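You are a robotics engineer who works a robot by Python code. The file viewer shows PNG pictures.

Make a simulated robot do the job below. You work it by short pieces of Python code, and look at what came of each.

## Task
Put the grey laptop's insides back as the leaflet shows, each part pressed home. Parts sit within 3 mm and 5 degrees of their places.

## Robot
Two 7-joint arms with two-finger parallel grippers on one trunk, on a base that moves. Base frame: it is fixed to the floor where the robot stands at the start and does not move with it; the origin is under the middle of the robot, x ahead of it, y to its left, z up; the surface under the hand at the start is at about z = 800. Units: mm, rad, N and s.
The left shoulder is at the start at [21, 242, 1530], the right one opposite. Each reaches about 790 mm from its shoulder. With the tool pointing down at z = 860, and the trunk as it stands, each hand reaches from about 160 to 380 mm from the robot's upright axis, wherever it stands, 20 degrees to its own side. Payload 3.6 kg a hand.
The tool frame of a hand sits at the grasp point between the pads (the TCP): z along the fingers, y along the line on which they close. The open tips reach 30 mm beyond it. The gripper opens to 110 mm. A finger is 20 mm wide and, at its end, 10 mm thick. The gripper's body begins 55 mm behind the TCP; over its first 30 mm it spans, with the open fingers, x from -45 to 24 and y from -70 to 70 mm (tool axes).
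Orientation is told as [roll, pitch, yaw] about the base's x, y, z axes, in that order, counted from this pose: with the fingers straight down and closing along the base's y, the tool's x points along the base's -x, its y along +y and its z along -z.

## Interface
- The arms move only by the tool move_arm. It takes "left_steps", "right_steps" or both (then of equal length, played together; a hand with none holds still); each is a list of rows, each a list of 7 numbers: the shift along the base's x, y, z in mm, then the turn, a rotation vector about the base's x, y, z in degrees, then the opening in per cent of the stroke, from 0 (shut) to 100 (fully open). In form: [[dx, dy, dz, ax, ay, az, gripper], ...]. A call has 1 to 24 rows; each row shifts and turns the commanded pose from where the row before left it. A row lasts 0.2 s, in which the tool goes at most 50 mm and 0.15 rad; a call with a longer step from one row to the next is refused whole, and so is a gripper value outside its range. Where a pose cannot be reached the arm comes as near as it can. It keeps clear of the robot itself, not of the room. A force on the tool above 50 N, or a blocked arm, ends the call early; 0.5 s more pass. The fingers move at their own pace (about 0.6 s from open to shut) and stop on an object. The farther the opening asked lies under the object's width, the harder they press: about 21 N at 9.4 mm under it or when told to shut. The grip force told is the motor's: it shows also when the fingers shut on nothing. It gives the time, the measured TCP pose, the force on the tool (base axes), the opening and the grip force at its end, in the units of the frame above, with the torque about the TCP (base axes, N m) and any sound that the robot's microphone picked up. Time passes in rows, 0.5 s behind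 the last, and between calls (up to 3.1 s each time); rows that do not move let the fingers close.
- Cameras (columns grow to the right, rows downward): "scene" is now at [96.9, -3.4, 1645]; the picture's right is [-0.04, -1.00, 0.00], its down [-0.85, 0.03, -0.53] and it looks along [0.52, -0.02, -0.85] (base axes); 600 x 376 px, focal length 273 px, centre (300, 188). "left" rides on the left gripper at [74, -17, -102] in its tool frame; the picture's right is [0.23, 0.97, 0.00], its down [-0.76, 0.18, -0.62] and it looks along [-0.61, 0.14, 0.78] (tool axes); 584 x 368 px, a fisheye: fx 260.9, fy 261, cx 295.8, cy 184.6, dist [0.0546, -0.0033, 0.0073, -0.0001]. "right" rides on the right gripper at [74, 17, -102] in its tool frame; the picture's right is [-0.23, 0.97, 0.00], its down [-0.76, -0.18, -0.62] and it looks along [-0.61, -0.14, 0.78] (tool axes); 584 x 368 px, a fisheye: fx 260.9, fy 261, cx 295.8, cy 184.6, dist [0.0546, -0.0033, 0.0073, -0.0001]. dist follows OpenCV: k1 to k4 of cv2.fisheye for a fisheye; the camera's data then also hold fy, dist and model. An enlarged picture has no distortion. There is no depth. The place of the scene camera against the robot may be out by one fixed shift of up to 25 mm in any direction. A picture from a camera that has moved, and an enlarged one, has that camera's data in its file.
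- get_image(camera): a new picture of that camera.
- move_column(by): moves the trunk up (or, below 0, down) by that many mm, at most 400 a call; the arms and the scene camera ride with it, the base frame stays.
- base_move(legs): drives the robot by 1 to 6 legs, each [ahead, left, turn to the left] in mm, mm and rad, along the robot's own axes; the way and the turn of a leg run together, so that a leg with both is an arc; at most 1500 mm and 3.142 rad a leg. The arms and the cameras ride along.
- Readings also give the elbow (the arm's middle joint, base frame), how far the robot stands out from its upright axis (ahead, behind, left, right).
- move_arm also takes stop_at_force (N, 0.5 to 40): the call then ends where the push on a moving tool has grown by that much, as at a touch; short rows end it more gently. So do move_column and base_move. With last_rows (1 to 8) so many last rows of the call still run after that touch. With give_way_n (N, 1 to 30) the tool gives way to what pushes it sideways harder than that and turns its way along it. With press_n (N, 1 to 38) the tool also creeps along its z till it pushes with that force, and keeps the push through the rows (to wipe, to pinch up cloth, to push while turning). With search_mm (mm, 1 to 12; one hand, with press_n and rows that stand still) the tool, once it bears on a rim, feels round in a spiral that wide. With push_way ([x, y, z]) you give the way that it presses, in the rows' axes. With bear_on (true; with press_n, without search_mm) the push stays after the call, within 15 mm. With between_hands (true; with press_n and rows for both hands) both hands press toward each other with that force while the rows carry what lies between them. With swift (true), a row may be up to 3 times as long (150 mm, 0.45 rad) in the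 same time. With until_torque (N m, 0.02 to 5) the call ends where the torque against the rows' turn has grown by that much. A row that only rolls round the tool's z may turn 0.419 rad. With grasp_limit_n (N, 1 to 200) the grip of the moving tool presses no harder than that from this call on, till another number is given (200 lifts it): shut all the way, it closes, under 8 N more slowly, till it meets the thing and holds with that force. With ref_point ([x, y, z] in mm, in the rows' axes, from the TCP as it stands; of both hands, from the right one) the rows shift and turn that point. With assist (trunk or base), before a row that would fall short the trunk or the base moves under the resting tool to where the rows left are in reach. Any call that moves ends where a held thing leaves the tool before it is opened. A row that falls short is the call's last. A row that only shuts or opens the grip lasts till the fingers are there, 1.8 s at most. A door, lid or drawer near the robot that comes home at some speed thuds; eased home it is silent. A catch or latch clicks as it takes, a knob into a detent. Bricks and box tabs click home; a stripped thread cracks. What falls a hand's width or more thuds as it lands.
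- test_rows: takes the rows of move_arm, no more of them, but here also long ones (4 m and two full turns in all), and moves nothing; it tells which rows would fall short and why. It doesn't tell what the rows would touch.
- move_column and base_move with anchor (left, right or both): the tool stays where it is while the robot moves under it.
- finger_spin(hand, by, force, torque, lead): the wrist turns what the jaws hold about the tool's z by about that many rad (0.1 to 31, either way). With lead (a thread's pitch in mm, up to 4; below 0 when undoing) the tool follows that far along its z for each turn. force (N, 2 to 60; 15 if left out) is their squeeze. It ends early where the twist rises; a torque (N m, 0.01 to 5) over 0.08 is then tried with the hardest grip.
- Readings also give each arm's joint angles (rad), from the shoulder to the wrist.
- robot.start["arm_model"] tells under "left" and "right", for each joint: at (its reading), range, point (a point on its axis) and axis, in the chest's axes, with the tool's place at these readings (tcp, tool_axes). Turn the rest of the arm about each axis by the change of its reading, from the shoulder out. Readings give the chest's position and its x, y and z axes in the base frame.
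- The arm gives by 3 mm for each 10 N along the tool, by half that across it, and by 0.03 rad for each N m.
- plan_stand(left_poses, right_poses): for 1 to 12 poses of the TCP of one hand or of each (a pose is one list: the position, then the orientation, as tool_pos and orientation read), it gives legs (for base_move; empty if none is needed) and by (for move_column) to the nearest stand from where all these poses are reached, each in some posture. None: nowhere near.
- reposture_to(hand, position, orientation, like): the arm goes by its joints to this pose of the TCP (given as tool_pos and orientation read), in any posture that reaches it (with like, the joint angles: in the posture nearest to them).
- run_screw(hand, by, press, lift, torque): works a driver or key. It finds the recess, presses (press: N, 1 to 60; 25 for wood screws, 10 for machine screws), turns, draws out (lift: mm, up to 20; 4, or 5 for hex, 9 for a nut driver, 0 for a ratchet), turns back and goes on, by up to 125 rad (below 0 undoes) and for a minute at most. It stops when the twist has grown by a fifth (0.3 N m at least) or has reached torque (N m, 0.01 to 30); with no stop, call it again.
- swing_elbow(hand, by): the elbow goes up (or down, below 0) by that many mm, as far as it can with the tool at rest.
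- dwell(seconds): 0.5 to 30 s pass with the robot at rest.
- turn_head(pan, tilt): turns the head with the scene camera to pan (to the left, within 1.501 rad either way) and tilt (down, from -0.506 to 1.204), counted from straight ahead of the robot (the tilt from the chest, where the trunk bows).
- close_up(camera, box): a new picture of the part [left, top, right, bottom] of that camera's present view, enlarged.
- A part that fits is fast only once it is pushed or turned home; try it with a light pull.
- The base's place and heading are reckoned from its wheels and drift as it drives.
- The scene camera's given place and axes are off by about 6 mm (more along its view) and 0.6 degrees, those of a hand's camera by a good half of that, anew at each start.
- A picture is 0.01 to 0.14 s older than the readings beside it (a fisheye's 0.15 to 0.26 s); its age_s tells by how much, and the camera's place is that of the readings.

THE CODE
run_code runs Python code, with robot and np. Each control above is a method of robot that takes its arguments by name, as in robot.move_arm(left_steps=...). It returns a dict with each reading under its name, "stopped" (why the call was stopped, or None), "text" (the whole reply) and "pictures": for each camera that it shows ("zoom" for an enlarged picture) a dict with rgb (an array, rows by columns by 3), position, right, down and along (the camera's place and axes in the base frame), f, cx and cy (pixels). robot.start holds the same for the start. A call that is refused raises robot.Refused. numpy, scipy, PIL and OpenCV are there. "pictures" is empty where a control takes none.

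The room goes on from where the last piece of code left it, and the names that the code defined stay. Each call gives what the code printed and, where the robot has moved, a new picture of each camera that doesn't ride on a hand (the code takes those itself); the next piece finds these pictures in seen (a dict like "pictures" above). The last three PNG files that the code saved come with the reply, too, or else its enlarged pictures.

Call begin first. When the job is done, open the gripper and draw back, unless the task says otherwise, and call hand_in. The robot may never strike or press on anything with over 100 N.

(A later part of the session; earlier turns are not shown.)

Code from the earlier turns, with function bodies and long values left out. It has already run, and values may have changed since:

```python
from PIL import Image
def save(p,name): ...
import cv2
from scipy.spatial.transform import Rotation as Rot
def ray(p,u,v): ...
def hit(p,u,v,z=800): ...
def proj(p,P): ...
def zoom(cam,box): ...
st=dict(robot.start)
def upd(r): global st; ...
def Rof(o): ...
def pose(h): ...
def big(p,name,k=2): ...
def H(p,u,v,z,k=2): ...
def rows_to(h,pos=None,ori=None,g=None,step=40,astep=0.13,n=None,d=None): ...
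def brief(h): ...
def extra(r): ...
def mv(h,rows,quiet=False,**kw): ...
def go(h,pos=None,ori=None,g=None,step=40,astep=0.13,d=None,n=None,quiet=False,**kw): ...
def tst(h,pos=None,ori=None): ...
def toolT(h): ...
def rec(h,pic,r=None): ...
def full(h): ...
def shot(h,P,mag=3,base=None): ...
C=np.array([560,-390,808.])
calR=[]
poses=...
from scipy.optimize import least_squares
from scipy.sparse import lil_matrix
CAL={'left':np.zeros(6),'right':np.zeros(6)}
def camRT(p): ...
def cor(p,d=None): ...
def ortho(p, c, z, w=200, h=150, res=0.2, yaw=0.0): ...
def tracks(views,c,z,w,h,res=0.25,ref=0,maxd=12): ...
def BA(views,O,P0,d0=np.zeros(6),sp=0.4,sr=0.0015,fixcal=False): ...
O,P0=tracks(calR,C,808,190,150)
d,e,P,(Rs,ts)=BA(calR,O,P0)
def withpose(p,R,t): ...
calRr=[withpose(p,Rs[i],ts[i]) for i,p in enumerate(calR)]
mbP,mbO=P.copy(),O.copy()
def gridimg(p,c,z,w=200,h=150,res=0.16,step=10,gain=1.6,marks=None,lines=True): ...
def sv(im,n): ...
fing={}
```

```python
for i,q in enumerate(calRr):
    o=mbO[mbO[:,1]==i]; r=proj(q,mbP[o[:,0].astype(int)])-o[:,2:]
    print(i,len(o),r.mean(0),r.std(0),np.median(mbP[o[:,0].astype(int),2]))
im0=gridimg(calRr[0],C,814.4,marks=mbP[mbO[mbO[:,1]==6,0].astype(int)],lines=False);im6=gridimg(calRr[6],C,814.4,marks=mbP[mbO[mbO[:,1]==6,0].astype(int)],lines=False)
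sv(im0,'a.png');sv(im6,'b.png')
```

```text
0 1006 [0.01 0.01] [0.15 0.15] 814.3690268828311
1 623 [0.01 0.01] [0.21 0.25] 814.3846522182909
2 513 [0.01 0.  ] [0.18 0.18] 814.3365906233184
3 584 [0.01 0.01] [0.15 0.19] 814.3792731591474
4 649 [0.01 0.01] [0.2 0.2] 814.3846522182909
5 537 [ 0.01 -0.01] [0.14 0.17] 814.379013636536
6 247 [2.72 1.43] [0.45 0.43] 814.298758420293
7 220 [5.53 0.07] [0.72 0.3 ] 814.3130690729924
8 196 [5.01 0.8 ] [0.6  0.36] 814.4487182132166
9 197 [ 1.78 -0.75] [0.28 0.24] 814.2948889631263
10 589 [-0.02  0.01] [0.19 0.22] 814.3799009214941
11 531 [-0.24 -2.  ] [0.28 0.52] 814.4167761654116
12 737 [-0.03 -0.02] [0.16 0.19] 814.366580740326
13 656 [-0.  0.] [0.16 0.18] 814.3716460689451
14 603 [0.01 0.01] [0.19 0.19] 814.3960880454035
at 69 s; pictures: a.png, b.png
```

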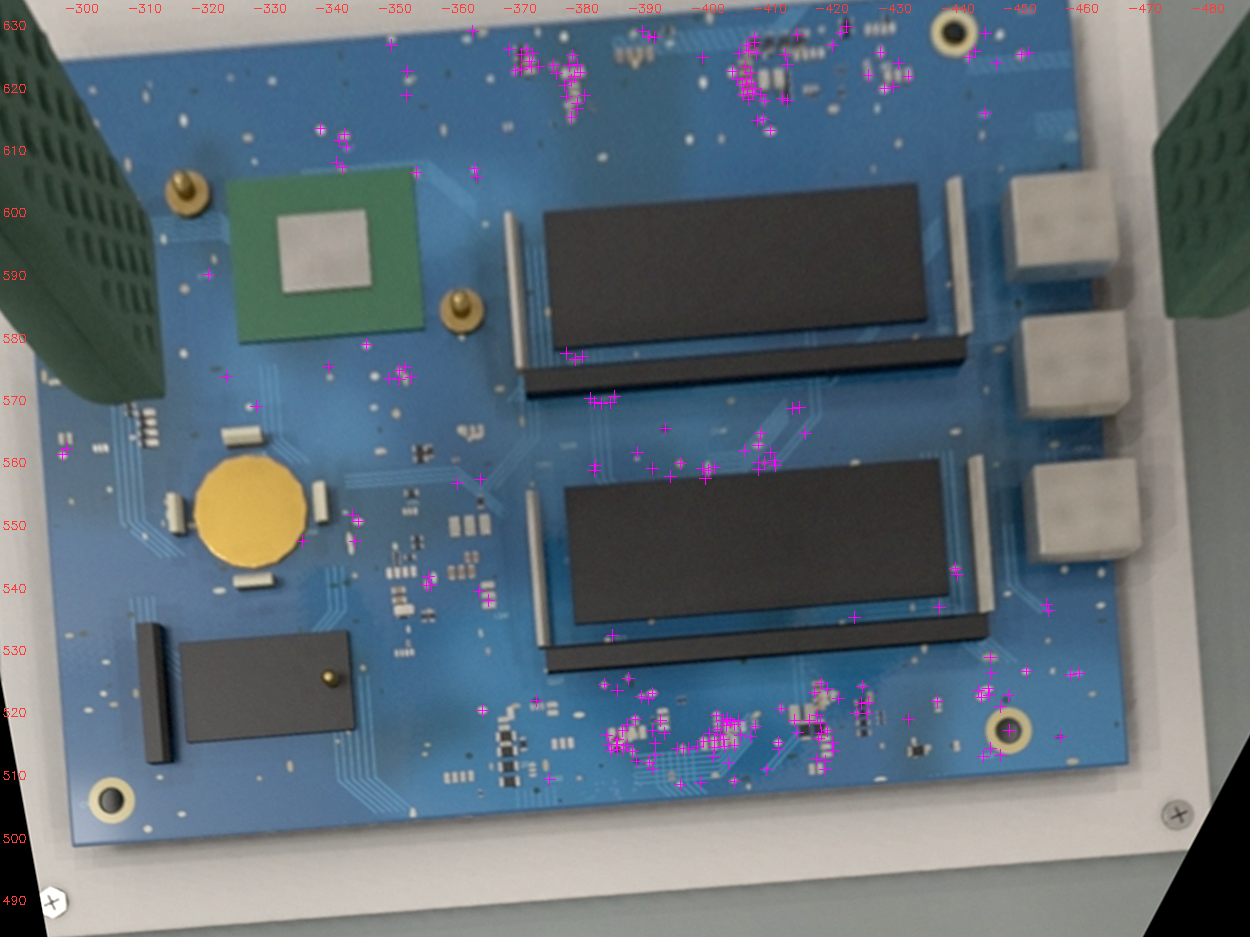

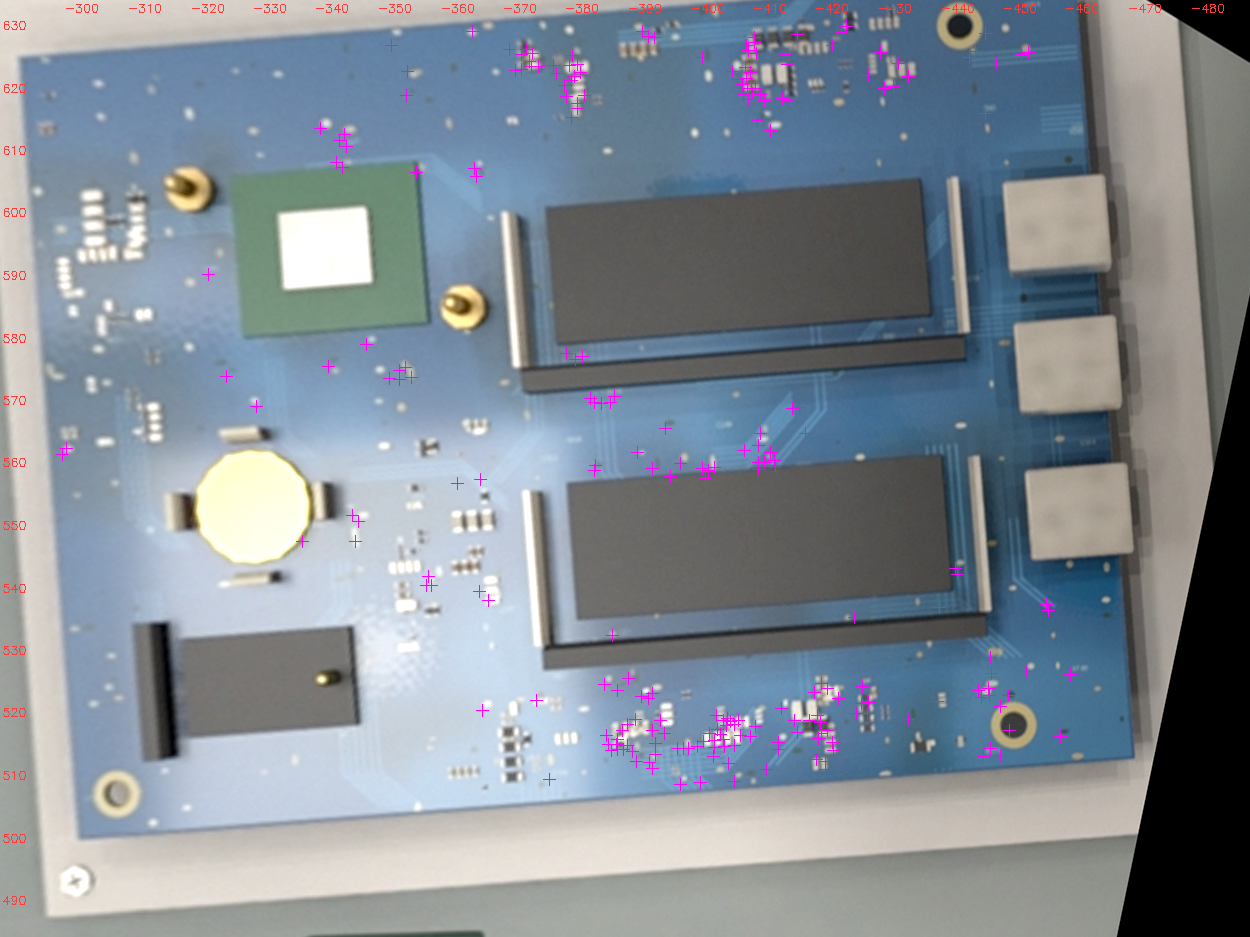

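```python
from scipy.optimize._numdiff import approx_derivative,group_columns
from scipy.sparse.linalg import spsolve
import scipy.sparse as sps
def BA(views,O,P0,d0=np.zeros(6),sp=0.5,sr=0.002,fixcal=False,sig=0.3,prior=None,quiet=False):
    nv,npt=len(views),len(P0); RT=[camRT(p) for p in views]
    pi,vi=O[:,0].astype(int),O[:,1].astype(int)
    f=np.array([p['f'] for p in views])[vi];cx=np.array([p['cx'] for p in views])[vi];cy=np.array([p['cy'] for p in views])[vi]
    TP=np.array([p['tp'] for p in views]); w=np.ones((len(O),1))
    def poses_(x):
        d=x[:6];e=x[6:6+6*nv].reshape(nv,6); Rd=Rot.from_rotvec(d[3:]/1000).as_matrix(); Re=Rot.from_rotvec(e[:,3:]/1000).as_matrix()
        Rs=np.array([Re[i]@RT[i][0]@Rd for i in range(nv)]); ts=np.array([Re[i]@(RT[i][1]+RT[i][0]@d[:3]-TP[i])+TP[i]+e[i,:3] for i in range(nv)])
        return Rs,ts
    def res(x):
        Rs,ts=poses_(x); P=x[6+6*nv:].reshape(-1,3)
        X=np.einsum('nij,ni->nj',Rs[vi],P[pi]-ts[vi])
        return np.stack([cx+f*X[:,0]/X[:,2]-O[:,2],cy+f*X[:,1]/X[:,2]-O[:,3]],1)
    dd=np.r_[d0[:3],d0[3:]*1000]
    def fun(x):
        e=x[6:6+6*nv].reshape(nv,6)
        pr=(x[:6]-dd)*1e3 if fixcal else (x[:6]/np.array([3,3,4,6,6,6]) if prior is None else (x[:6]-prior[0])/prior[1])
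        return np.r_[(res(x)*w/sig).ravel(),(e/np.array([sp]*3+[sr*1000]*3)).ravel(),pr]
    x=np.r_[dd,np.zeros(6*nv),P0.ravel()]
    S=lil_matrix((2*len(O)+6*nv+6,len(x)),dtype=int)
    for k in range(len(O)):
        S[2*k:2*k+2,:6]=1;S[2*k:2*k+2,6+6*vi[k]:12+6*vi[k]]=1;S[2*k:2*k+2,6+6*nv+3*pi[k]:9+6*nv+3*pi[k]]=1
    for k in range(6*nv): S[2*len(O)+k,6+k]=1
    for k in range(6): S[2*len(O)+6*nv+k,k]=1
    S=S.tocsr();G=group_columns(S)
    for it in range(14):
        if it>=4: w[:]=1/np.sqrt(1+(np.linalg.norm(res(x),axis=1,keepdims=True)/(2*sig))**2)
        r=fun(x);J=approx_derivative(fun,x,method='3-point',abs_step=1e-3,sparsity=(S,G)).tocsc()
        dx=spsolve((J.T@J+1e-7*sps.eye(len(x))).tocsc(),-J.T@r); x=x+dx
        if it>5 and np.abs(dx[:6+6*nv]).max()<1e-2: break
    r=res(x)
    if not quiet:
        print('its',it,'rms px',np.sqrt(np.mean(r**2)).round(2),'by view',np.array([np.sqrt(np.mean(r[vi==i]**2)) if (vi==i).any() else 0 for i in range(nv)]))
        Ci=np.linalg.inv((J.T@J).toarray()+1e-7*np.eye(len(x))); print('cal',x[:6].round(2),'+-',np.sqrt(np.diag(Ci)[:6]).round(2))
    return np.r_[x[:3],x[3:6]/1000],x[6:6+6*nv].reshape(nv,6),x[6+6*nv:].reshape(-1,3),poses_(x)
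d,e,P,(Rs,ts)=BA(calR,O,P0); print(e); print(np.percentile(P[:,2],[5,25,50,75,95]))
print(np.linalg.lstsq(np.c_[P[:,:2]-C[:2],np.ones(len(P))],P[:,2],rcond=None)[0]*[1000,1000,1])
print('cal in tool axes',calR[0]['tR'].T@camRT(calR[0])[0]@d[:3])
```

```text
its 6 rms px 0.19 by view [0.15 0.23 0.19 0.18 0.2  0.17 0.18 0.22 0.2  0.2  0.2  0.19 0.18 0.17 0.19]
cal [-1.42  2.41 -5.24  0.82  2.4   2.61] +- [0.31 0.68 1.1  0.83 2.05 2.57]
[[-0.52 -0.66 -0.74 -0.62  0.51 -0.44]
 [-0.13 -0.5   0.15  0.28 -0.04  0.43]
 [ 0.7   0.48 -0.07 -0.7   0.06 -0.18]
 [ 0.42  0.48  1.14  0.73 -1.7   1.  ]
 [ 0.46 -0.76 -0.1   0.58  0.27 -0.83]
 [-0.36  0.97 -0.43 -1.63  1.18  1.74]
 [-0.41 -1.67 -0.04 -0.04 -0.18  0.46]
 [ 0.34 -0.34 -0.33  0.64 -1.5  -0.64]
 [ 0.1   0.64  0.35  0.92  0.8   1.03]
 [-0.1   0.79  0.44 -0.7   1.13 -0.5 ]
 [-0.31  0.86  0.5   1.68  0.61  0.52]
 [ 0.36 -0.76 -1.07 -1.55  0.33 -1.14]
 [ 0.53  0.77 -0.35  0.16 -1.55  0.11]
 [-0.48 -0.04  0.16 -0.01  0.91 -0.13]
 [-0.59 -0.26  0.39  0.91 -0.95 -0.58]]
[812.23 812.48 812.79 813.1  814.  ]
[  0.26   0.98 812.86]
cal in tool axes [ 1.67 -1.08 -5.6 ]
at 69 s; pictures: none, as the robot has not moved
```

```python
CAL['right']=d.copy(); calRr=[withpose(p,Rs[i],ts[i]) for i,p in enumerate(calR)]; mbP,mbO=P.copy(),O.copy()
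def intool(p):
    q=cor(p) if p.get('hand') else dict(p); R,t=camRT(q); return withpose(q,p['tR'].T@R,p['tR'].T@(t-p['tp']))
print([intool(fing[g][1])['position'].round(2) for g in fing])
def crop(p,uv,half=60,k=5,marks=(),polys=(),gain=2.0,gamma=0.8,grid=True):
    u0,v0=int(round(uv[0]))-half,int(round(uv[1]))-half
    M=np.float32([[k,0,-u0*k],[0,k,-v0*k]])
    im=cv2.warpAffine(np.ascontiguousarray(p['rgb']),M,(2*half*k,2*half*k),flags=cv2.INTER_CUBIC)
    im=np.clip((im/255.)**gamma*gain*255*0.8,0,255).astype(np.uint8)
    for m in marks:
        a=(np.array(m)-[u0,v0])*k; cv2.drawMarker(im,(int(round(a[0])),int(round(a[1]))),(255,0,255),cv2.MARKER_CROSS,10,1)
    for pl in polys:
        a=((np.array(pl)-[u0,v0])*k*16).round().astype(np.int32); cv2.polylines(im,[a],False,(255,255,0),1,cv2.LINE_AA,4)
    if grid:
        s_=20 if half>40 else 10
        for u in range(-(-u0//s_)*s_,u0+2*half,s_): cv2.line(im,((u-u0)*k,0),((u-u0)*k,6),(255,0,0),1); cv2.putText(im,str(u),((u-u0)*k+1,16),0,0.35,(255,50,50),1)
        for v in range(-(-v0//s_)*s_,v0+2*half,s_): cv2.line(im,(0,(v-v0)*k),(6,(v-v0)*k),(255,0,0),1); cv2.putText(im,str(v),(7,(v-v0)*k+4),0,0.35,(255,50,50),1)
    return im
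tiles=[]
for sgn in (-1,1):
    row=[]
    for g,op in ((100,110),(70,77.1),(40,43.9)):
        q=intool(fing[g][1]); y=sgn*op/2
        pl=proj(q,[[10,y+sgn*10,10],[10,y+sgn*10,30],[10,y,30],[10,y,0],[10,y,30],[-10,y,30],[-10,y,0]])
        row.append(crop(q,proj(q,[0,y,25])[0],55,4,polys=[pl],gain=2.6))
    tiles.append(np.hstack(row))
sv(np.vstack(tiles),'a.png')
```

```text
[array([  75.44,   14.93, -108.09]), array([  75.78,   15.75, -106.69]), array([  76.94,   16.43, -106.99]), array([  76.84,   16.42, -107.09]), array([  77.05,   16.42, -106.83])]
at 69 s; pictures: a.png
```

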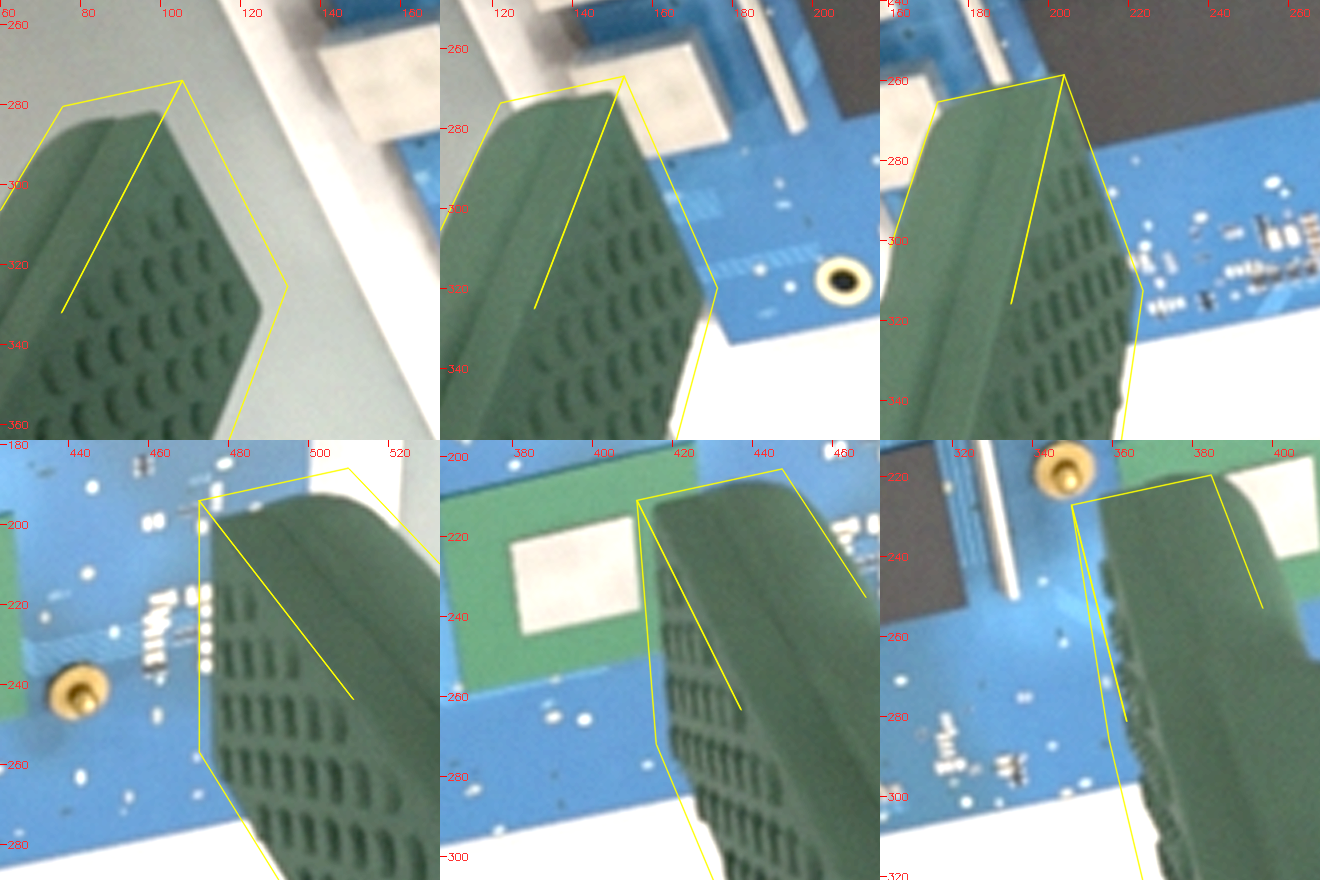

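```python
def nomCT(views):
    ts=np.array([p['tR'].T@(np.array(p['position'])-p['tp']) for p in views]); Rs=Rot.from_matrix([p['tR'].T@camRT(p)[0] for p in views])
    print(ts.mean(0),ts.std(0),(Rs*Rs.mean().inv()).as_rotvec().std(0)*1000)
    return Rs.mean().as_matrix(),ts.mean(0)
print(np.array([p['tR'].T@(np.array(p['position'])-p['tp']) for p in calR]))
CT={}; CT['right']=nomCT(calR); print(CT['right'][0].T)
def intool(p,d=None):
    h=p.get('hand') or p.get('h'); R,t=CT[h]; d=CAL[h] if d is None else d
    return withpose(p,R@Rot.from_rotvec(d[3:]).as_matrix(),t+R@d[:3])
# clicked pad corners: (opening, side, near corner px, far corner px)
obs=[(110,-1,(99.5,281.7),(125.5,331)),(77.1,-1,(150.5,271),(173,322)),(43.9,-1,(203,261),(222,313)),(110,1,(476.5,198.5),(476.5,261)),(77.1,1,(415.5,212),(419,274)),(43.9,1,(357,226),None)]
q=intool(fing[100][1])
for j in (2,3):
    def fn(x): return np.concatenate([proj(q,[x[0],x[1]+o[1]*(o[0]/2+x[3]),x[2]])[0]-o[j] for o in obs if o[j]])
    s_=least_squares(fn,[10,0,30,0]); print(s_.x,s_.fun)
```

```text
[[  74.95   18.61 -103.91]
 [  74.64   18.37 -102.92]
 [  75.51   18.08 -102.99]
 [  74.7    16.52 -101.11]
 [  76.75   18.13 -102.81]
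 [  74.83   17.91 -103.1 ]
 [  72.     16.51 -102.68]
 [  74.22   17.94 -103.15]
 [  74.08   17.54 -101.64]
 [  74.49   18.56 -101.64]
 [  74.54   16.69 -101.57]
 [  75.58   17.51 -102.78]
 [  75.65   16.51 -103.  ]
 [  74.72   17.74 -101.57]
 [  75.01   16.44 -102.92]]
[  74.78   17.54 -102.52] [0.99 0.77 0.77] [1.03 1.62 1.01]
[[-0.23  0.97 -0.  ]
 [-0.76 -0.18 -0.62]
 [-0.61 -0.14  0.78]]
[10.22  0.7  27.42  0.97] [-0.01 -0.31 -0.37 -0.53 -0.22 -1.89  0.12  1.55  0.56  1.11 -0.13 -0.12]
[-8.75  0.63 26.56  0.65] [-0.26  0.71 -0.09  0.2   0.38 -0.67 -0.63  0.78  0.61 -1.  ]
at 69 s; pictures: none, as the robot has not moved
```

```python
go('right',[520,-380,980],[0,0,0.07])
def settle():
    return upd(robot.dwell(seconds=0.6))
calL=[]; calL2=[]
CL=np.array([560,290,812.])
poses=[([570,290,905],[0,0,0.07]),([560,320,880],[0,0,0.07]),([600,260,890],[0,0,0.07]),([580,290,950],[0,0,0.07]),([640,290,890],[0,0,0.07]),([550,230,900],[0,0,0.07]),
([560,290,905],[0,0,-0.8]),([560,280,905],[0,0,-1.5]),([620,270,885],[0,0,-1.5]),([550,290,905],[0,0,-2.3]),([520,270,890],[0,0,-1.5]),([570,290,905],[0,0,0.6]),([570,290,895],[0,0.25,0.07]),([560,290,895],[0.3,0,0.07]),([560,290,895],[-0.3,0,0.07]),([570,290,905],[0,0,0.07])]
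for Pp,Oo in poses:
    t=tst('left',Pp,Oo)
    if 'every' not in t: print(Pp,Oo,t); continue
    go('left',Pp,Oo); settle()
    f=full('left'); calL.append(shot('left',CL,2.2,f))
print(len(calL))
sv(np.vstack([np.hstack([cv2.resize(c['rgb'],(300,300)) for c in (calL+calL)[i*4:i*4+4]]) for i in range(4)]),'a.png')
```

```text
right pos [520.2, -379.0, 980.2] ori [-0.003, -0.007, 0.068] F [0.4, 0.0, 0.6] T [0.02, 0.01, -0.02] open 109.4 gf 0.0 elbow [268.1, -457.1, 1050.1]
left pos [568.9, 290.1, 906.7] ori [0.0, 0.005, 0.066] F [0.7, 1.2, 0.4] T [-0.01, 0.01, 0.0] open 109.8 gf 0.1 elbow [318.9, 438.2, 1113.6]
left pos [561.7, 322.2, 879.0] ori [-0.001, 0.0, 0.075] F [-0.4, 0.4, 0.1] T [-0.01, 0.02, 0.02] open 109.8 gf 0.2 elbow [302.1, 441.8, 1118.4]
left pos [600.3, 257.2, 891.1] ori [0.002, 0.003, 0.069] F [-0.1, -0.1, 0.5] T [0.02, 0.01, -0.01] open 109.8 gf 0.0 elbow [350.2, 401.0, 1094.0]
left pos [580.8, 291.5, 949.8] ori [0.002, -0.005, 0.075] F [0.9, 0.2, 0.3] T [-0.01, 0.03, -0.02] open 109.8 gf 0.1 elbow [333.4, 444.9, 1134.4]
left pos [639.2, 290.3, 888.4] ori [-0.005, 0.006, 0.074] F [0.2, 1.1, 0.1] T [-0.03, 0.08, 0.0] open 109.8 gf 0.1 elbow [371.1, 397.7, 1101.7]
left pos [551.7, 227.4, 899.8] ori [0.002, -0.004, 0.07] F [0.0, -0.1, -0.8] T [0.0, 0.01, 0.02] open 109.8 gf 0.1 elbow [326.6, 413.4, 1096.5]
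left pos [560.2, 291.4, 907.5] ori [-0.003, -0.002, -0.797] F [0.5, 0.3, -0.4] T [-0.03, 0.01, 0.0] open 109.8 gf 0.0 elbow [311.4, 445.0, 1119.9]
left pos [559.8, 281.7, 903.6] ori [0.0, -0.002, -1.506] F [0.3, 0.0, 0.6] T [0.02, -0.01, 0.0] open 109.8 gf 0.1 elbow [315.2, 439.4, 1117.7]
left pos [620.8, 273.0, 885.0] ori [-0.003, 0.005, -1.5] F [-0.1, -0.4, -0.3] T [-0.02, 0.0, 0.0] open 109.8 gf 0.2 elbow [363.2, 397.2, 1102.6]
left pos [548.2, 286.4, 906.1] ori [0.007, 0.002, -2.302] F [0.5, -0.1, 0.3] T [-0.02, 0.0, 0.0] open 109.8 gf 0.2 elbow [310.4, 448.2, 1128.3]
left pos [519.8, 269.9, 889.2] ori [-0.002, 0.0, -1.497] F [-0.1, 0.6, 0.2] T [-0.07, -0.02, -0.02] open 109.8 gf 0.0 elbow [297.9, 449.2, 1121.2]
left pos [570.7, 292.2, 907.1] ori [-0.001, 0.002, 0.601] F [0.3, 0.9, 1.2] T [0.05, 0.02, -0.01] open 109.8 gf 0.1 elbow [316.4, 431.1, 1106.5]
left pos [570.8, 288.6, 895.3] ori [0.003, 0.25, 0.072] F [0.0, 0.1, -0.4] T [-0.02, -0.02, 0.04] open 109.8 gf 0.1 elbow [356.6, 409.0, 1109.5]
left pos [560.6, 290.0, 895.0] ori [0.301, 0.006, 0.07] F [-0.6, -0.3, 0.9] T [-0.04, -0.03, 0.0] open 109.8 gf 0.1 elbow [340.1, 412.8, 1099.0]
left pos [560.0, 292.3, 895.9] ori [-0.304, -0.002, 0.075] F [-0.6, 0.0, 0.2] T [-0.03, -0.01, 0.0] open 109.8 gf 0.1 elbow [287.0, 448.5, 1114.8]
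left pos [571.4, 290.8, 907.2] ori [0.001, -0.003, 0.072] F [-0.1, 0.0, -0.7] T [0.02, -0.02, 0.01] open 109.8 gf 0.1 elbow [323.2, 437.1, 1119.9]
16
at 102 s; pictures: scene, a.png
```

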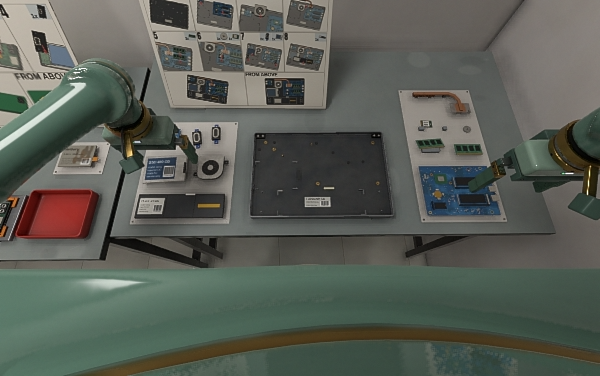

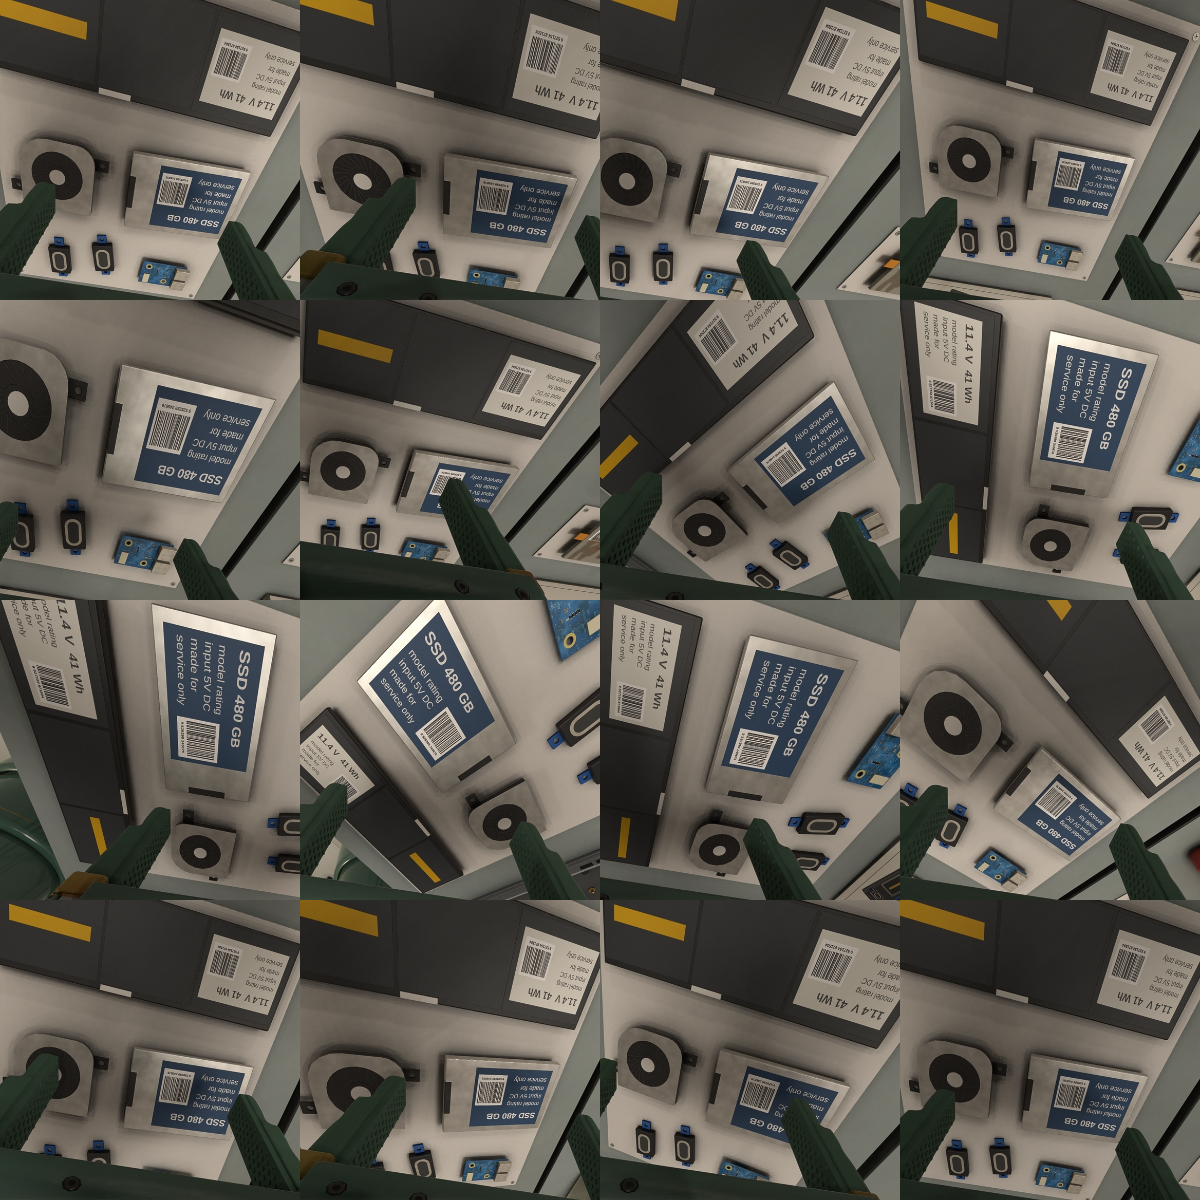

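```python
def multi_tracks(views,regs,ref=0):
    Os=[];Ps=[];n=0;idx=[]
    for c,z,w,h in regs:
        try: O,P0=tracks(views,c,z,w,h,ref=ref)
        except Exception as ex: print('fail',c,ex); idx.append(slice(n,n)); continue
        if len(P0)==0: idx.append(slice(n,n)); continue
        O[:,0]+=n; idx.append(slice(n,n+len(P0))); n+=len(P0); Os.append(O);Ps.append(P0)
    return np.vstack(Os),np.vstack(Ps),idx
O,P0,idx=multi_tracks(calL,[([575,325],815,100,80),([480,320],815,90,70),([672,330],810,70,50)])
print(len(O),len(P0),np.bincount(O[:,1].astype(int)))
d,e,P,(Rs,ts)=BA(calL,O,P0); print(e)
for s_ in idx: print(len(P[s_]),np.percentile(P[s_,2],[5,25,50,75,95]))
CAL['left']=d.copy(); calLr=[withpose(p,Rs[i],ts[i]) for i,p in enumerate(calL)]; lmP,lmO=P.copy(),O.copy()
CT['left']=nomCT(calL); print(intool(calL[0])['position'])
go('left',[570,290,930],[0,0,0.07])
fingL={}
for g in (100,70,40,15):
    mv('left',[[0,0,0,0,0,0,g]]*5,quiet=True); fingL[g]=rec('left',zoom('left',[160,70,420,250]))
mv('left',[[0,0,0,0,0,0,100]]*4)
tiles=[]
for sgn in (-1,1):
    row=[]
    for g in (100,70,40):
        q=intool(fingL[g]); y=sgn*fingL[g]['open']/2
        pl=proj(q,[[10,y+sgn*10,10],[10,y+sgn*10,30],[10,y,30],[10,y,0],[10,y,30],[-10,y,30],[-10,y,0]])
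        row.append(crop(q,proj(q,[0,y,25])[0],55,4,polys=[pl],gain=2.0))
    tiles.append(np.hstack(row))
sv(np.vstack(tiles),'a.png'); print([fingL[g]['open'] for g in fingL])
```

```text
fail [672, 330] too many indices for array: array is 1-dimensional, but 2 were indexed
5359 591 [591 344 413 366 179 285 308 280 243 259 281 361 406 381 244 418]
its 8 rms px 0.14 by view [0.11 0.15 0.13 0.15 0.2  0.14 0.13 0.17 0.19 0.14 0.14 0.14 0.12 0.14 0.15 0.13]
cal [ 1.32 -1.43 -5.04 -4.08 -1.14  0.56] +- [0.28 0.64 0.9  0.85 1.76 2.14]
[[ 1.5  -0.5  -1.35 -0.84  1.25 -1.29]
 [-0.07  0.98  0.23  0.47  0.86 -1.33]
 [-0.97  0.46  0.27 -1.    0.09 -2.34]
 [-0.13 -0.1  -1.35  0.    0.19 -0.76]
 [ 0.56 -1.17  0.97  0.1  -0.21  7.98]
 [ 0.45 -0.84  0.58 -0.23 -0.53 -1.02]
 [-0.89 -0.07 -1.79 -0.11 -0.04 -0.6 ]
 [ 0.42 -0.09  0.07  1.27 -0.44 -1.07]
 [ 0.31  0.25  0.28 -0.86  1.26  0.76]
 [-0.47 -0.33  1.02 -0.71 -0.05 -0.31]
 [ 0.35  0.21 -0.41 -0.3   0.38 -0.2 ]
 [ 0.35  0.2   1.48  1.35 -0.41  0.46]
 [-0.55 -0.36  0.38  0.11  0.8  -1.1 ]
 [ 0.26  0.21 -0.61  0.87  0.56  0.51]
 [-0.3   0.65 -0.48  0.46 -2.18  0.74]
 [-0.82  0.5   0.73 -0.39  0.13  0.24]]
400 [817.39 817.59 817.67 817.77 818.  ]
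191 [817.65 817.72 817.75 817.78 817.85]
Traceback (most recent call last):
  File "code23", line 13, in <module>
    for s_ in idx: print(len(P[s_]),np.percentile(P[s_,2],[5,25,50,75,95]))
                                    ~~~~~~~~~~~~~^^^^^^^^^^^^^^^^^^^^^^^^^
IndexError: index -1 is out of bounds for axis 0 with size 0
at 102 s; pictures: none, as the robot has not moved
```

```python
CAL['left']=d.copy(); calLr=[withpose(p,Rs[i],ts[i]) for i,p in enumerate(calL)]; lmP,lmO=P.copy(),O.copy()
CT['left']=nomCT(calL); print(intool(calL[0])['position'])
go('left',[570,290,930],[0,0,0.07])
fingL={}
for g in (100,70,40,15):
    mv('left',[[0,0,0,0,0,0,g]]*5,quiet=True); fingL[g]=rec('left',zoom('left',[160,70,420,250]))
mv('left',[[0,0,0,0,0,0,100]]*4)
tiles=[]
for sgn in (-1,1):
    row=[]
    for g in (100,70,40):
        q=intool(fingL[g]); y=sgn*fingL[g]['open']/2
        pl=proj(q,[[10,y+sgn*10,10],[10,y+sgn*10,30],[10,y,30],[10,y,0],[10,y,30],[-10,y,30],[-10,y,0]])
        row.append(crop(q,proj(q,[0,y,25])[0],55,4,polys=[pl],gain=2.0))
    tiles.append(np.hstack(row))
sv(np.vstack(tiles),'a.png'); print([fingL[g]['open'] for g in fingL])
```

```text
[  73.93  -17.02 -102.81] [0.94 1.16 1.03] [1.44 0.99 0.98]
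[  78.38  -16.7  -105.86]
left pos [569.5, 291.0, 928.3] ori [0.001, -0.001, 0.072] F [0.4, -0.4, -0.7] T [0.01, 0.02, -0.01] open 109.8 gf 0.0 elbow [322.8, 442.3, 1123.2]
left pos [569.3, 291.0, 928.4] ori [0.0, 0.0, 0.064] F [-0.6, 0.7, 0.3] T [-0.02, 0.0, -0.01] open 109.6 gf 0.1 elbow [323.0, 441.0, 1124.6]
[109.8, 77.1, 43.7, 15.9]
at 110 s; pictures: scene, a.png
```

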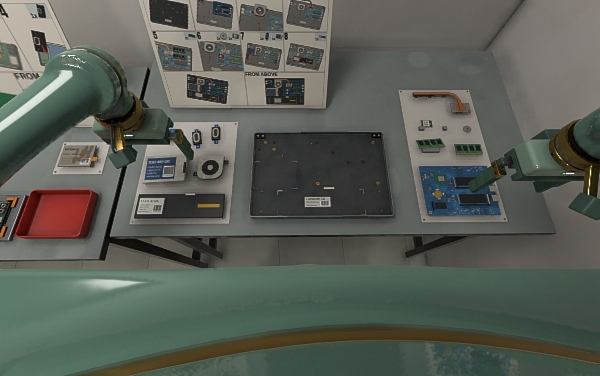

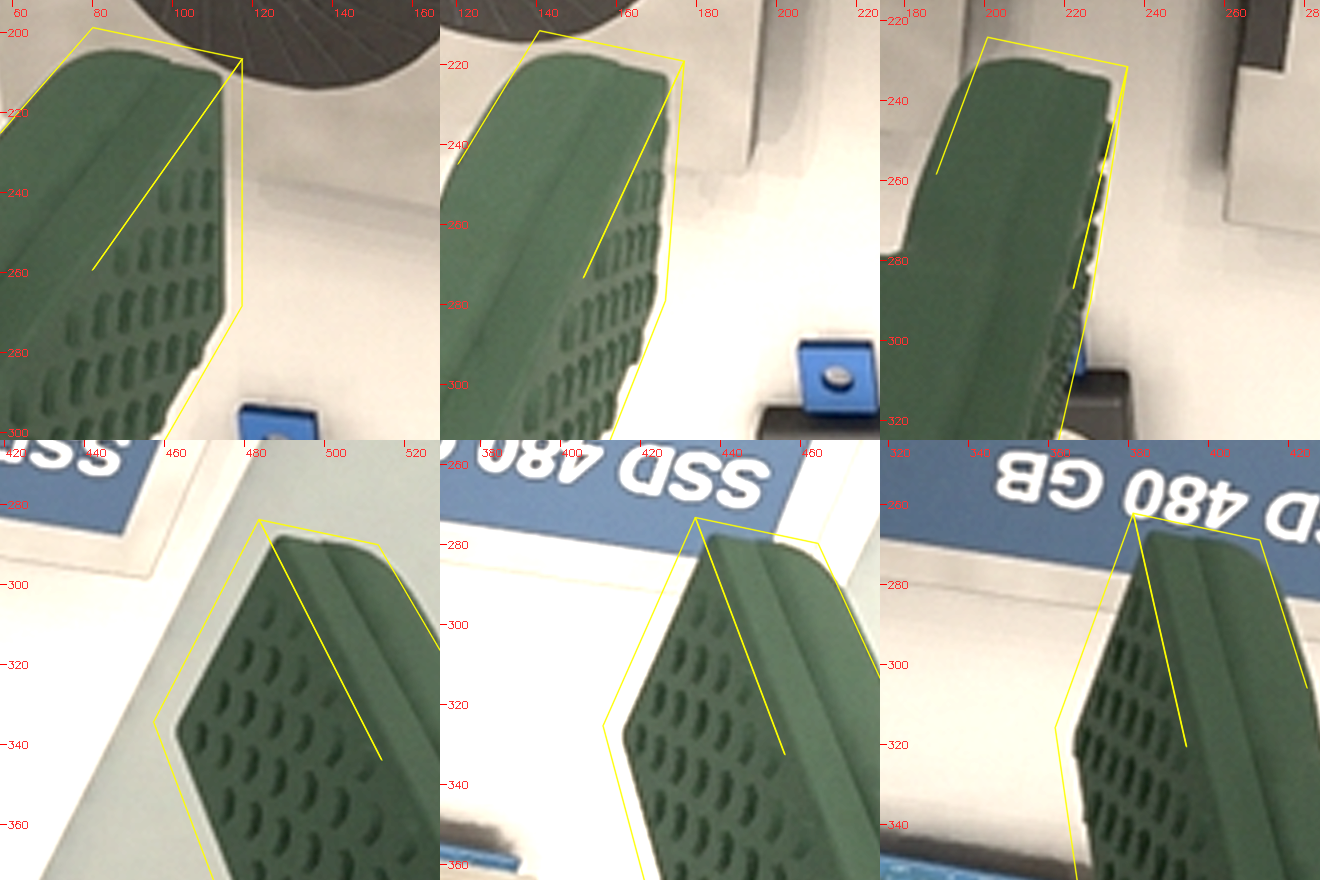

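```python
obsL=[(109.8,-1,(113,210.3),(113,270.7)),(77.1,-1,(173,222.2),(171,279.7)),(43.7,-1,(231.7,234.7),None),(109.8,1,(488.2,287.5),(462.7,337.5)),(77.1,1,(437.2,277.2),(415.5,327.7)),(43.7,1,(385.2,266.7),(366.2,318.5))]
q=intool(fingL[100])
for j in (2,3):
    def fn(x): return np.concatenate([proj(q,[x[0],x[1]+o[1]*(o[0]/2+x[3]),x[2]])[0]-o[j] for o in obsL if o[j]])
    s_=least_squares(fn,[10,0,30,0]); print(s_.x,s_.fun)
go('right',[560,-380,930],[0,0,0.07],g=0)
go('right',[540,-260,900],[0,0,0.07]); go('right',[540,-260,865]); settle()
f=full('right'); big(f,'a.png')
```

```text
[ 9.36  0.22 28.97  1.1 ] [ 0.06 -0.7  -0.14 -0.06  0.28 -0.17 -0.62  0.62  0.47  0.46 -0.07 -0.06]
[-8.58  0.27 26.77  0.35] [ 0.93 -1.   -0.93  0.87  0.39 -0.2   0.1   0.41 -0.5  -0.05]
right pos [560.0, -378.9, 931.8] ori [0.006, 0.005, 0.068] F [-0.1, 0.2, 1.2] T [0.02, 0.02, -0.02] open 0.0 gf 15.7 elbow [290.1, -410.6, 1029.7]
right pos [539.9, -261.4, 898.3] ori [-0.003, -0.003, 0.069] F [-0.4, -0.2, 0.9] T [0.01, 0.03, 0.02] open 0.0 gf 16.3 elbow [270.8, -333.9, 1001.2]
right pos [540.4, -260.6, 864.1] ori [-0.001, -0.001, 0.069] F [0.3, -0.5, -0.3] T [0.0, -0.01, 0.0] open 0.0 gf 16.4 elbow [258.3, -306.8, 997.3]
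at 113 s; pictures: scene, a.png
```

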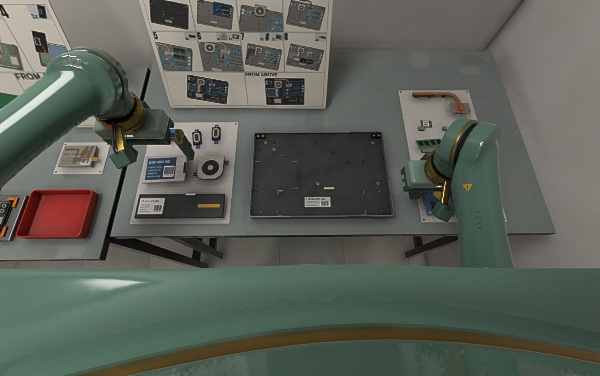

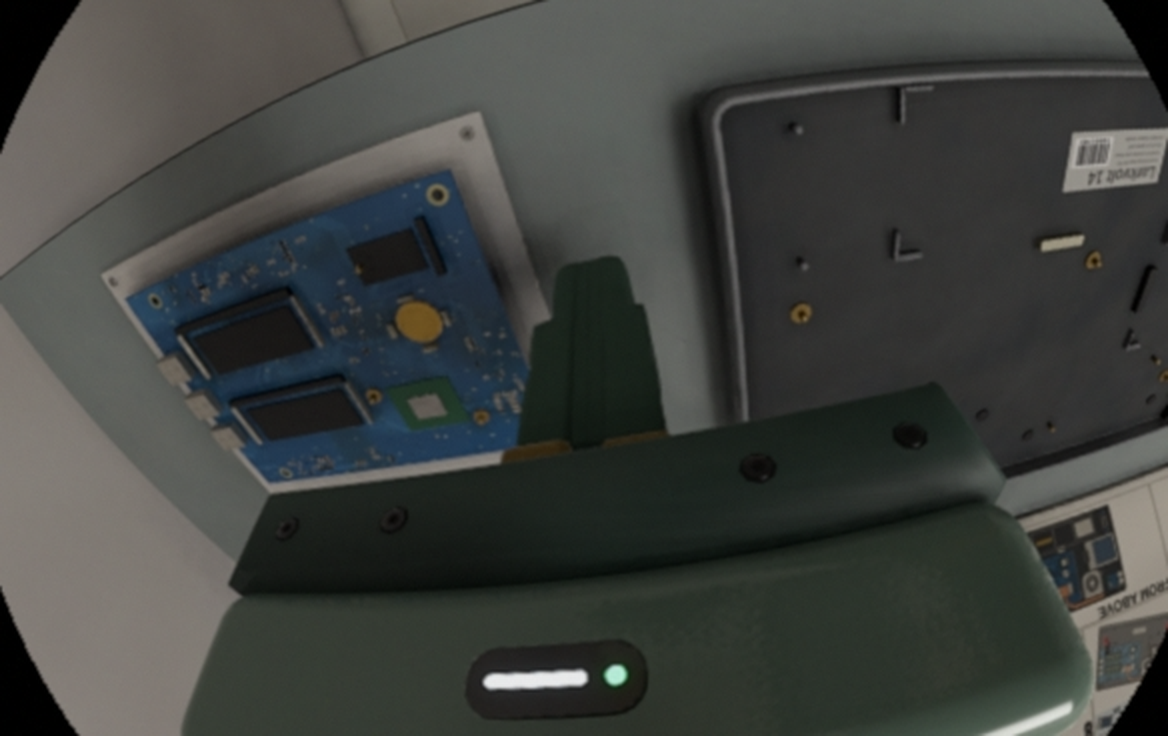

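```python
go('right',d=[0,0,-22])
r=mv('right',[[0,0,-1,0,0,0,0]]*20,stop_at_force=3)
r=settle(); print(brief('right'))
touchR=shot('right',[560,-340,812],2.5); sv(touchR['rgb'],'a.png')
for k in range(3):
    mv('right',[[0,0,0.5,0,0,0,0]]+[[0,0,0,0,0,0,0]]*4)
go('right',d=[0,0,40])
```

```text
right pos [539.8, -260.3, 843.1] ori [-0.001, -0.003, 0.069] F [0.6, -0.7, -0.8] T [-0.01, -0.01, -0.03] open 0.0 gf 16.3 elbow [250.7, -288.2, 994.4]
  >> stopped in row 15 (right hand): the force on the tool changed by as much as was asked; the commanded pose now lies on the row's line, as far along as the tool got
right pos [539.9, -259.7, 829.8] ori [-0.001, -0.003, 0.069] F [-0.5, 0.0, 2.1] T [-0.01, 0.03, 0.04] open 0.0 gf 16.5 elbow [254.5, -283.0, 996.8]
right pos [539.9, -259.7, 829.8] ori [-0.001, -0.003, 0.069] F [-0.6, 0.1, 1.0] T [-0.03, 0.05, 0.0] open 0.0 gf 16.4 elbow [254.5, -283.0, 996.8]
right pos [539.9, -261.1, 831.2] ori [-0.001, -0.003, 0.069] F [-0.8, 0.6, -0.8] T [0.03, -0.02, -0.01] open 0.0 gf 16.9 elbow [252.6, -282.1, 996.1]
right pos [540.0, -261.0, 833.0] ori [-0.001, -0.003, 0.069] F [-0.6, 0.2, 0.3] T [-0.01, 0.0, 0.01] open 0.0 gf 16.7 elbow [252.6, -282.1, 996.1]
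right pos [539.7, -262.0, 831.7] ori [-0.001, -0.003, 0.069] F [-0.2, -0.2, 0.2] T [-0.01, -0.03, 0.01] open 0.0 gf 17.0 elbow [252.6, -282.1, 996.1]
right pos [540.0, -260.7, 872.9] ori [-0.001, -0.004, 0.069] F [0.5, -0.3, -0.4] T [0.03, 0.02, 0.0] open 0.0 gf 16.7 elbow [259.9, -310.5, 997.2]
at 122 s; pictures: scene, a.png
```

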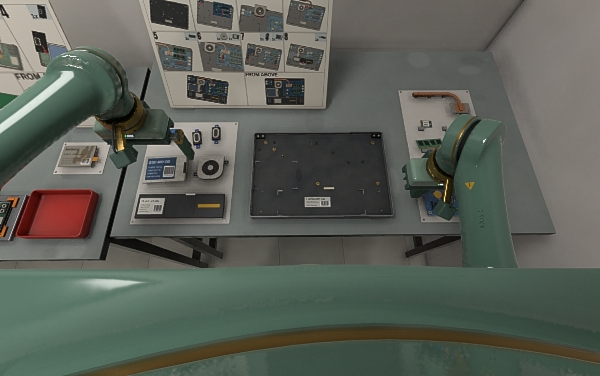

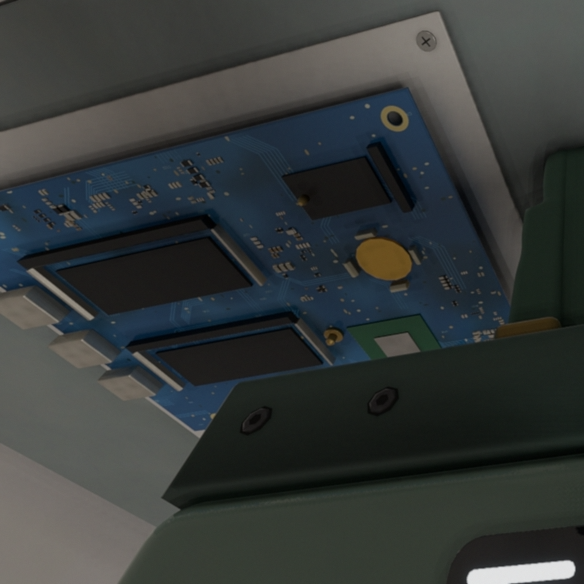

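```python
from scipy.ndimage import map_coordinates, gaussian_filter
def gimg(p):
    if 'g' not in p: p['g']=np.stack([gaussian_filter(np.log(np.asarray(p['rgb'])[...,c].astype(float)+12),0.7) for c in range(3)],0)
    return p['g']
def samp(p,uv):
    g=gimg(p); return np.stack([map_coordinates(g[c],[uv[...,1],uv[...,0]],order=1,mode='nearest') for c in range(3)],-1)
def edge_obs(p,Pts,Tan,rng,thr=0.03):
    uv=proj(p,Pts); t=proj(p,Pts+Tan*0.2)-uv; t/=np.linalg.norm(t,axis=1,keepdims=True)+1e-9; nrm=np.stack([-t[:,1],t[:,0]],1)
    s=np.arange(-rng-1,rng+1.01,0.25)
    I=sum(samp(p,uv[:,None]+nrm[:,None]*s[None,:,None]+k*t[:,None]) for k in (-2,-1,0,1,2))/5
    G=np.linalg.norm(I[:,4:]-I[:,:-4],axis=2); s=s[2:-2]
    pk=(G[:,1:-1]>=G[:,2:])&(G[:,1:-1]>=G[:,:-2]); sc=G[:,1:-1]*pk*np.exp(-0.5*(s[1:-1]/(rng*0.8))**2); j=sc.argmax(1)+1; n=np.arange(len(j))
    a,b,c=G[n,j-1],G[n,j],G[n,j+1]; off=s[j]+0.25*0.5*(a-c)/(a-2*b+c-1e-9)
    Hh,W=p['rgb'].shape[:2]
    ok=(sc.max(1)>0)&(b>thr)&(uv[:,0]>6)&(uv[:,0]<W-6)&(uv[:,1]>6)&(uv[:,1]<Hh-6)
    return uv+nrm*off[:,None],nrm,ok
def fit_edges(views,model,x0,rngs=(6,4,3,2,1.5),thr=0.03,prior=None,vis=None):
    x=np.array(x0,float); x00=x.copy()
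    for rng in rngs:
        Pts,Tan=model(x); ob=[]
        for p in views:
            o=list(edge_obs(p,Pts,Tan,rng,thr))
            if vis is not None: o[2]=o[2]&vis(p,Pts,Tan)
            ob.append(o)
        def fn(x):
            Pts,_=model(x); r=np.concatenate([((proj(p,Pts)-o[0])*o[1]).sum(1)[o[2]] for p,o in zip(views,ob)])
            return r if prior is None else np.r_[r,(x-x00)/np.array(prior)*0.3]
        s_=least_squares(fn,x,loss='cauchy',f_scale=max(0.3,rng/5),x_scale='jac'); x=s_.x
    r=s_.fun; return x,f"n={len(r)}/{len(Pts)*len(views)} inl={np.mean(np.abs(r)<0.7):.2f} med={np.median(np.abs(r)):.2f}"
def R2(a): return np.array([[np.cos(a),-np.sin(a)],[np.sin(a),np.cos(a)]])
def rect_pts(cx,cy,z,lx,ly,yaw,n=(8,8),sides='FBLR',m=0.85):
    # F: +x edge, B: -x edge, L:+y edge, R:-y edge
    P=[];T=[]
    for sd in sides:
        k=n[1] if sd in 'FB' else n[0]; t=np.linspace(-m,m,k)/2
        if sd in 'FB': P.append(np.c_[np.full(k,lx/2*(1 if sd=='F' else -1)),t*ly]);T.append(np.tile([0,1.*(1 if sd=='F' else -1)],(k,1)))
        else: P.append(np.c_[t*lx,np.full(k,ly/2*(1 if sd=='L' else -1))]);T.append(np.tile([1.*(-1 if sd=='L' else 1),0],(k,1)))
    P=np.vstack(P)@R2(yaw).T+[cx,cy];T=np.vstack(T)@R2(yaw).T
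    return np.c_[P,np.full(len(P),z)],np.c_[T,np.zeros(len(T))]
def circ_pts(cx,cy,z,r,n=16):
    a=np.linspace(0,2*np.pi,n,endpoint=False)
    return np.c_[cx+r*np.cos(a),cy+r*np.sin(a),np.full(n,z)],np.c_[-np.sin(a),np.cos(a),np.zeros(n)]
def far_only(p,Pts,Tan):
    # top edges seen as outline: outward normal points away from the camera
    out=np.c_[Tan[:,1],-Tan[:,0]]; v=Pts[:,:2]-np.array(p['position'])[:2]; return (out*v).sum(1)>-3
def rect_poly(cx,cy,z,lx,ly,yaw):
    c=np.array([[1,1],[1,-1],[-1,-1],[-1,1],[1,1]])*[lx/2,ly/2]@R2(yaw).T+[cx,cy]; return np.c_[c,np.full(5,z)]
MB={}
for n_,x0 in dict(board=[567.5,-381.5,812.7,126,168.5,0.075],pad1=[592.5,-407.5,814.5,22,60,0.075],pad2=[548.5,-411,814.5,22,60,0.075],bar1=[576,-409,817,4,70,0.075],bar2=[532,-412.6,817,4,70,0.075],usb=[553,-461.5,819,14,16,0.075],die=[594.5,-342,815,12,14,0.075],cpu=[594,-342,814,26,30,0.075],wpad=[525,-332.5,814.5,16,27,0.075],wbar=[524,-315,816,22,3.5,0.075],railL=[544,-376,816.5,25,2,0.075],railR=[549.5,-447,816.5,25,2,0.075]).items():
    x,info=fit_edges(calRr,lambda x:rect_pts(*x),x0,rngs=(4,3,2,1.5),prior=[2,2,3,1,1,0.01]); MB[n_]=x; print(n_,x.round(2),round(x[5],4),info)
for n_,x0 in dict(h1=[507.5,-308,812.7,3.6],h2=[518.5,-451.5,812.7,3.6],h3=[630,-443,812.7,3.6],coin=[553.5,-330,813.3,9],so1=[604,-320,814,3.5],so2=[585.3,-364,814,3.5],screw1=[488.5,-296,802,2.5],screw2=[505,-484,802,2.5]).items():
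    x,info=fit_edges(calRr,lambda x:circ_pts(*x),x0,rngs=(5,3,2,1.5),prior=[2,2,3,.3]); MB[n_]=x; print(n_,x.round(2),info)
def overlay(p,polys,k=2,gain=1.7):
    im=cv2.resize(np.clip((np.asarray(p['rgb'])/255.)**0.8*gain*230,0,255).astype(np.uint8),None,fx=k,fy=k,interpolation=cv2.INTER_CUBIC)
    for pl in polys:
        a=(((proj(p,pl)+0.5)*k-0.5)*16).round().astype(np.int32); cv2.polylines(im,[a],False,(255,0,255),1,cv2.LINE_AA,4)
    return im
def cpoly(x): P=circ_pts(*x,24)[0]; return np.vstack([P,P[:1]])
polys=[rect_poly(*x) if len(x)==6 else cpoly(x) for x in MB.values()]
sv(overlay(calRr[0],polys),'a.png'); sv(overlay(calRr[7],polys),'b.png')
```

```text
board [ 568.55 -380.81  812.1   128.21  170.1     0.08] 0.0756 n=340/480 inl=0.90 med=0.13
pad1 [ 592.72 -407.15  812.98   22.42   60.17    0.08] 0.0754 n=480/480 inl=0.98 med=0.12
pad2 [ 548.85 -410.56  812.96   22.25   60.36    0.08] 0.0768 n=485/480 inl=0.92 med=0.14
bar1 [ 576.25 -408.37  815.39    3.83   69.99    0.08] 0.0768 n=476/480 inl=0.90 med=0.15
bar2 [ 532.37 -411.73  815.51    3.87   69.96    0.08] 0.0764 n=485/480 inl=0.93 med=0.14
usb [ 552.73 -461.31  817.75   14.16   16.      0.08] 0.0775 n=457/480 inl=0.98 med=0.13
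die [ 594.78 -341.67  814.19   12.17   14.16    0.08] 0.0775 n=467/480 inl=0.98 med=0.05
cpu [ 594.78 -341.68  812.58   26.5    30.24    0.08] 0.077 n=470/480 inl=0.97 med=0.14
wpad [ 525.79 -332.54  813.2    16.23   27.48    0.08] 0.0764 n=463/480 inl=0.96 med=0.15
wbar [ 524.24 -314.79  815.32   22.39    3.88    0.07] 0.0738 n=476/480 inl=0.82 med=0.27
railL [ 543.97 -375.64  815.38   24.59    2.24    0.08] 0.0775 n=464/480 inl=0.92 med=0.11
railR [ 549.37 -446.67  815.63   24.67    0.      0.08] 0.0762 n=486/480 inl=1.00 med=0.09
h1 [ 507.78 -308.11  812.48    2.89] n=185/240 inl=0.69 med=0.33
h2 [ 518.2  -451.64  812.52    2.81] n=206/240 inl=0.60 med=0.40
h3 [ 630.24 -443.31  812.71    2.72] n=225/240 inl=0.62 med=0.39
coin [ 553.69 -329.72  813.66    8.94] n=242/240 inl=0.99 med=0.13
so1 [ 604.2  -319.82  814.15    3.4 ] n=225/240 inl=0.96 med=0.13
so2 [ 585.42 -363.47  814.19    3.4 ] n=244/240 inl=0.98 med=0.11
screw1 [ 488.23 -296.67  803.88    2.32] n=97/240 inl=0.81 med=0.29
screw2 [ 505.26 -483.36  802.15    1.61] n=104/240 inl=0.59 med=0.59
at 122 s; pictures: a.png, b.png
```

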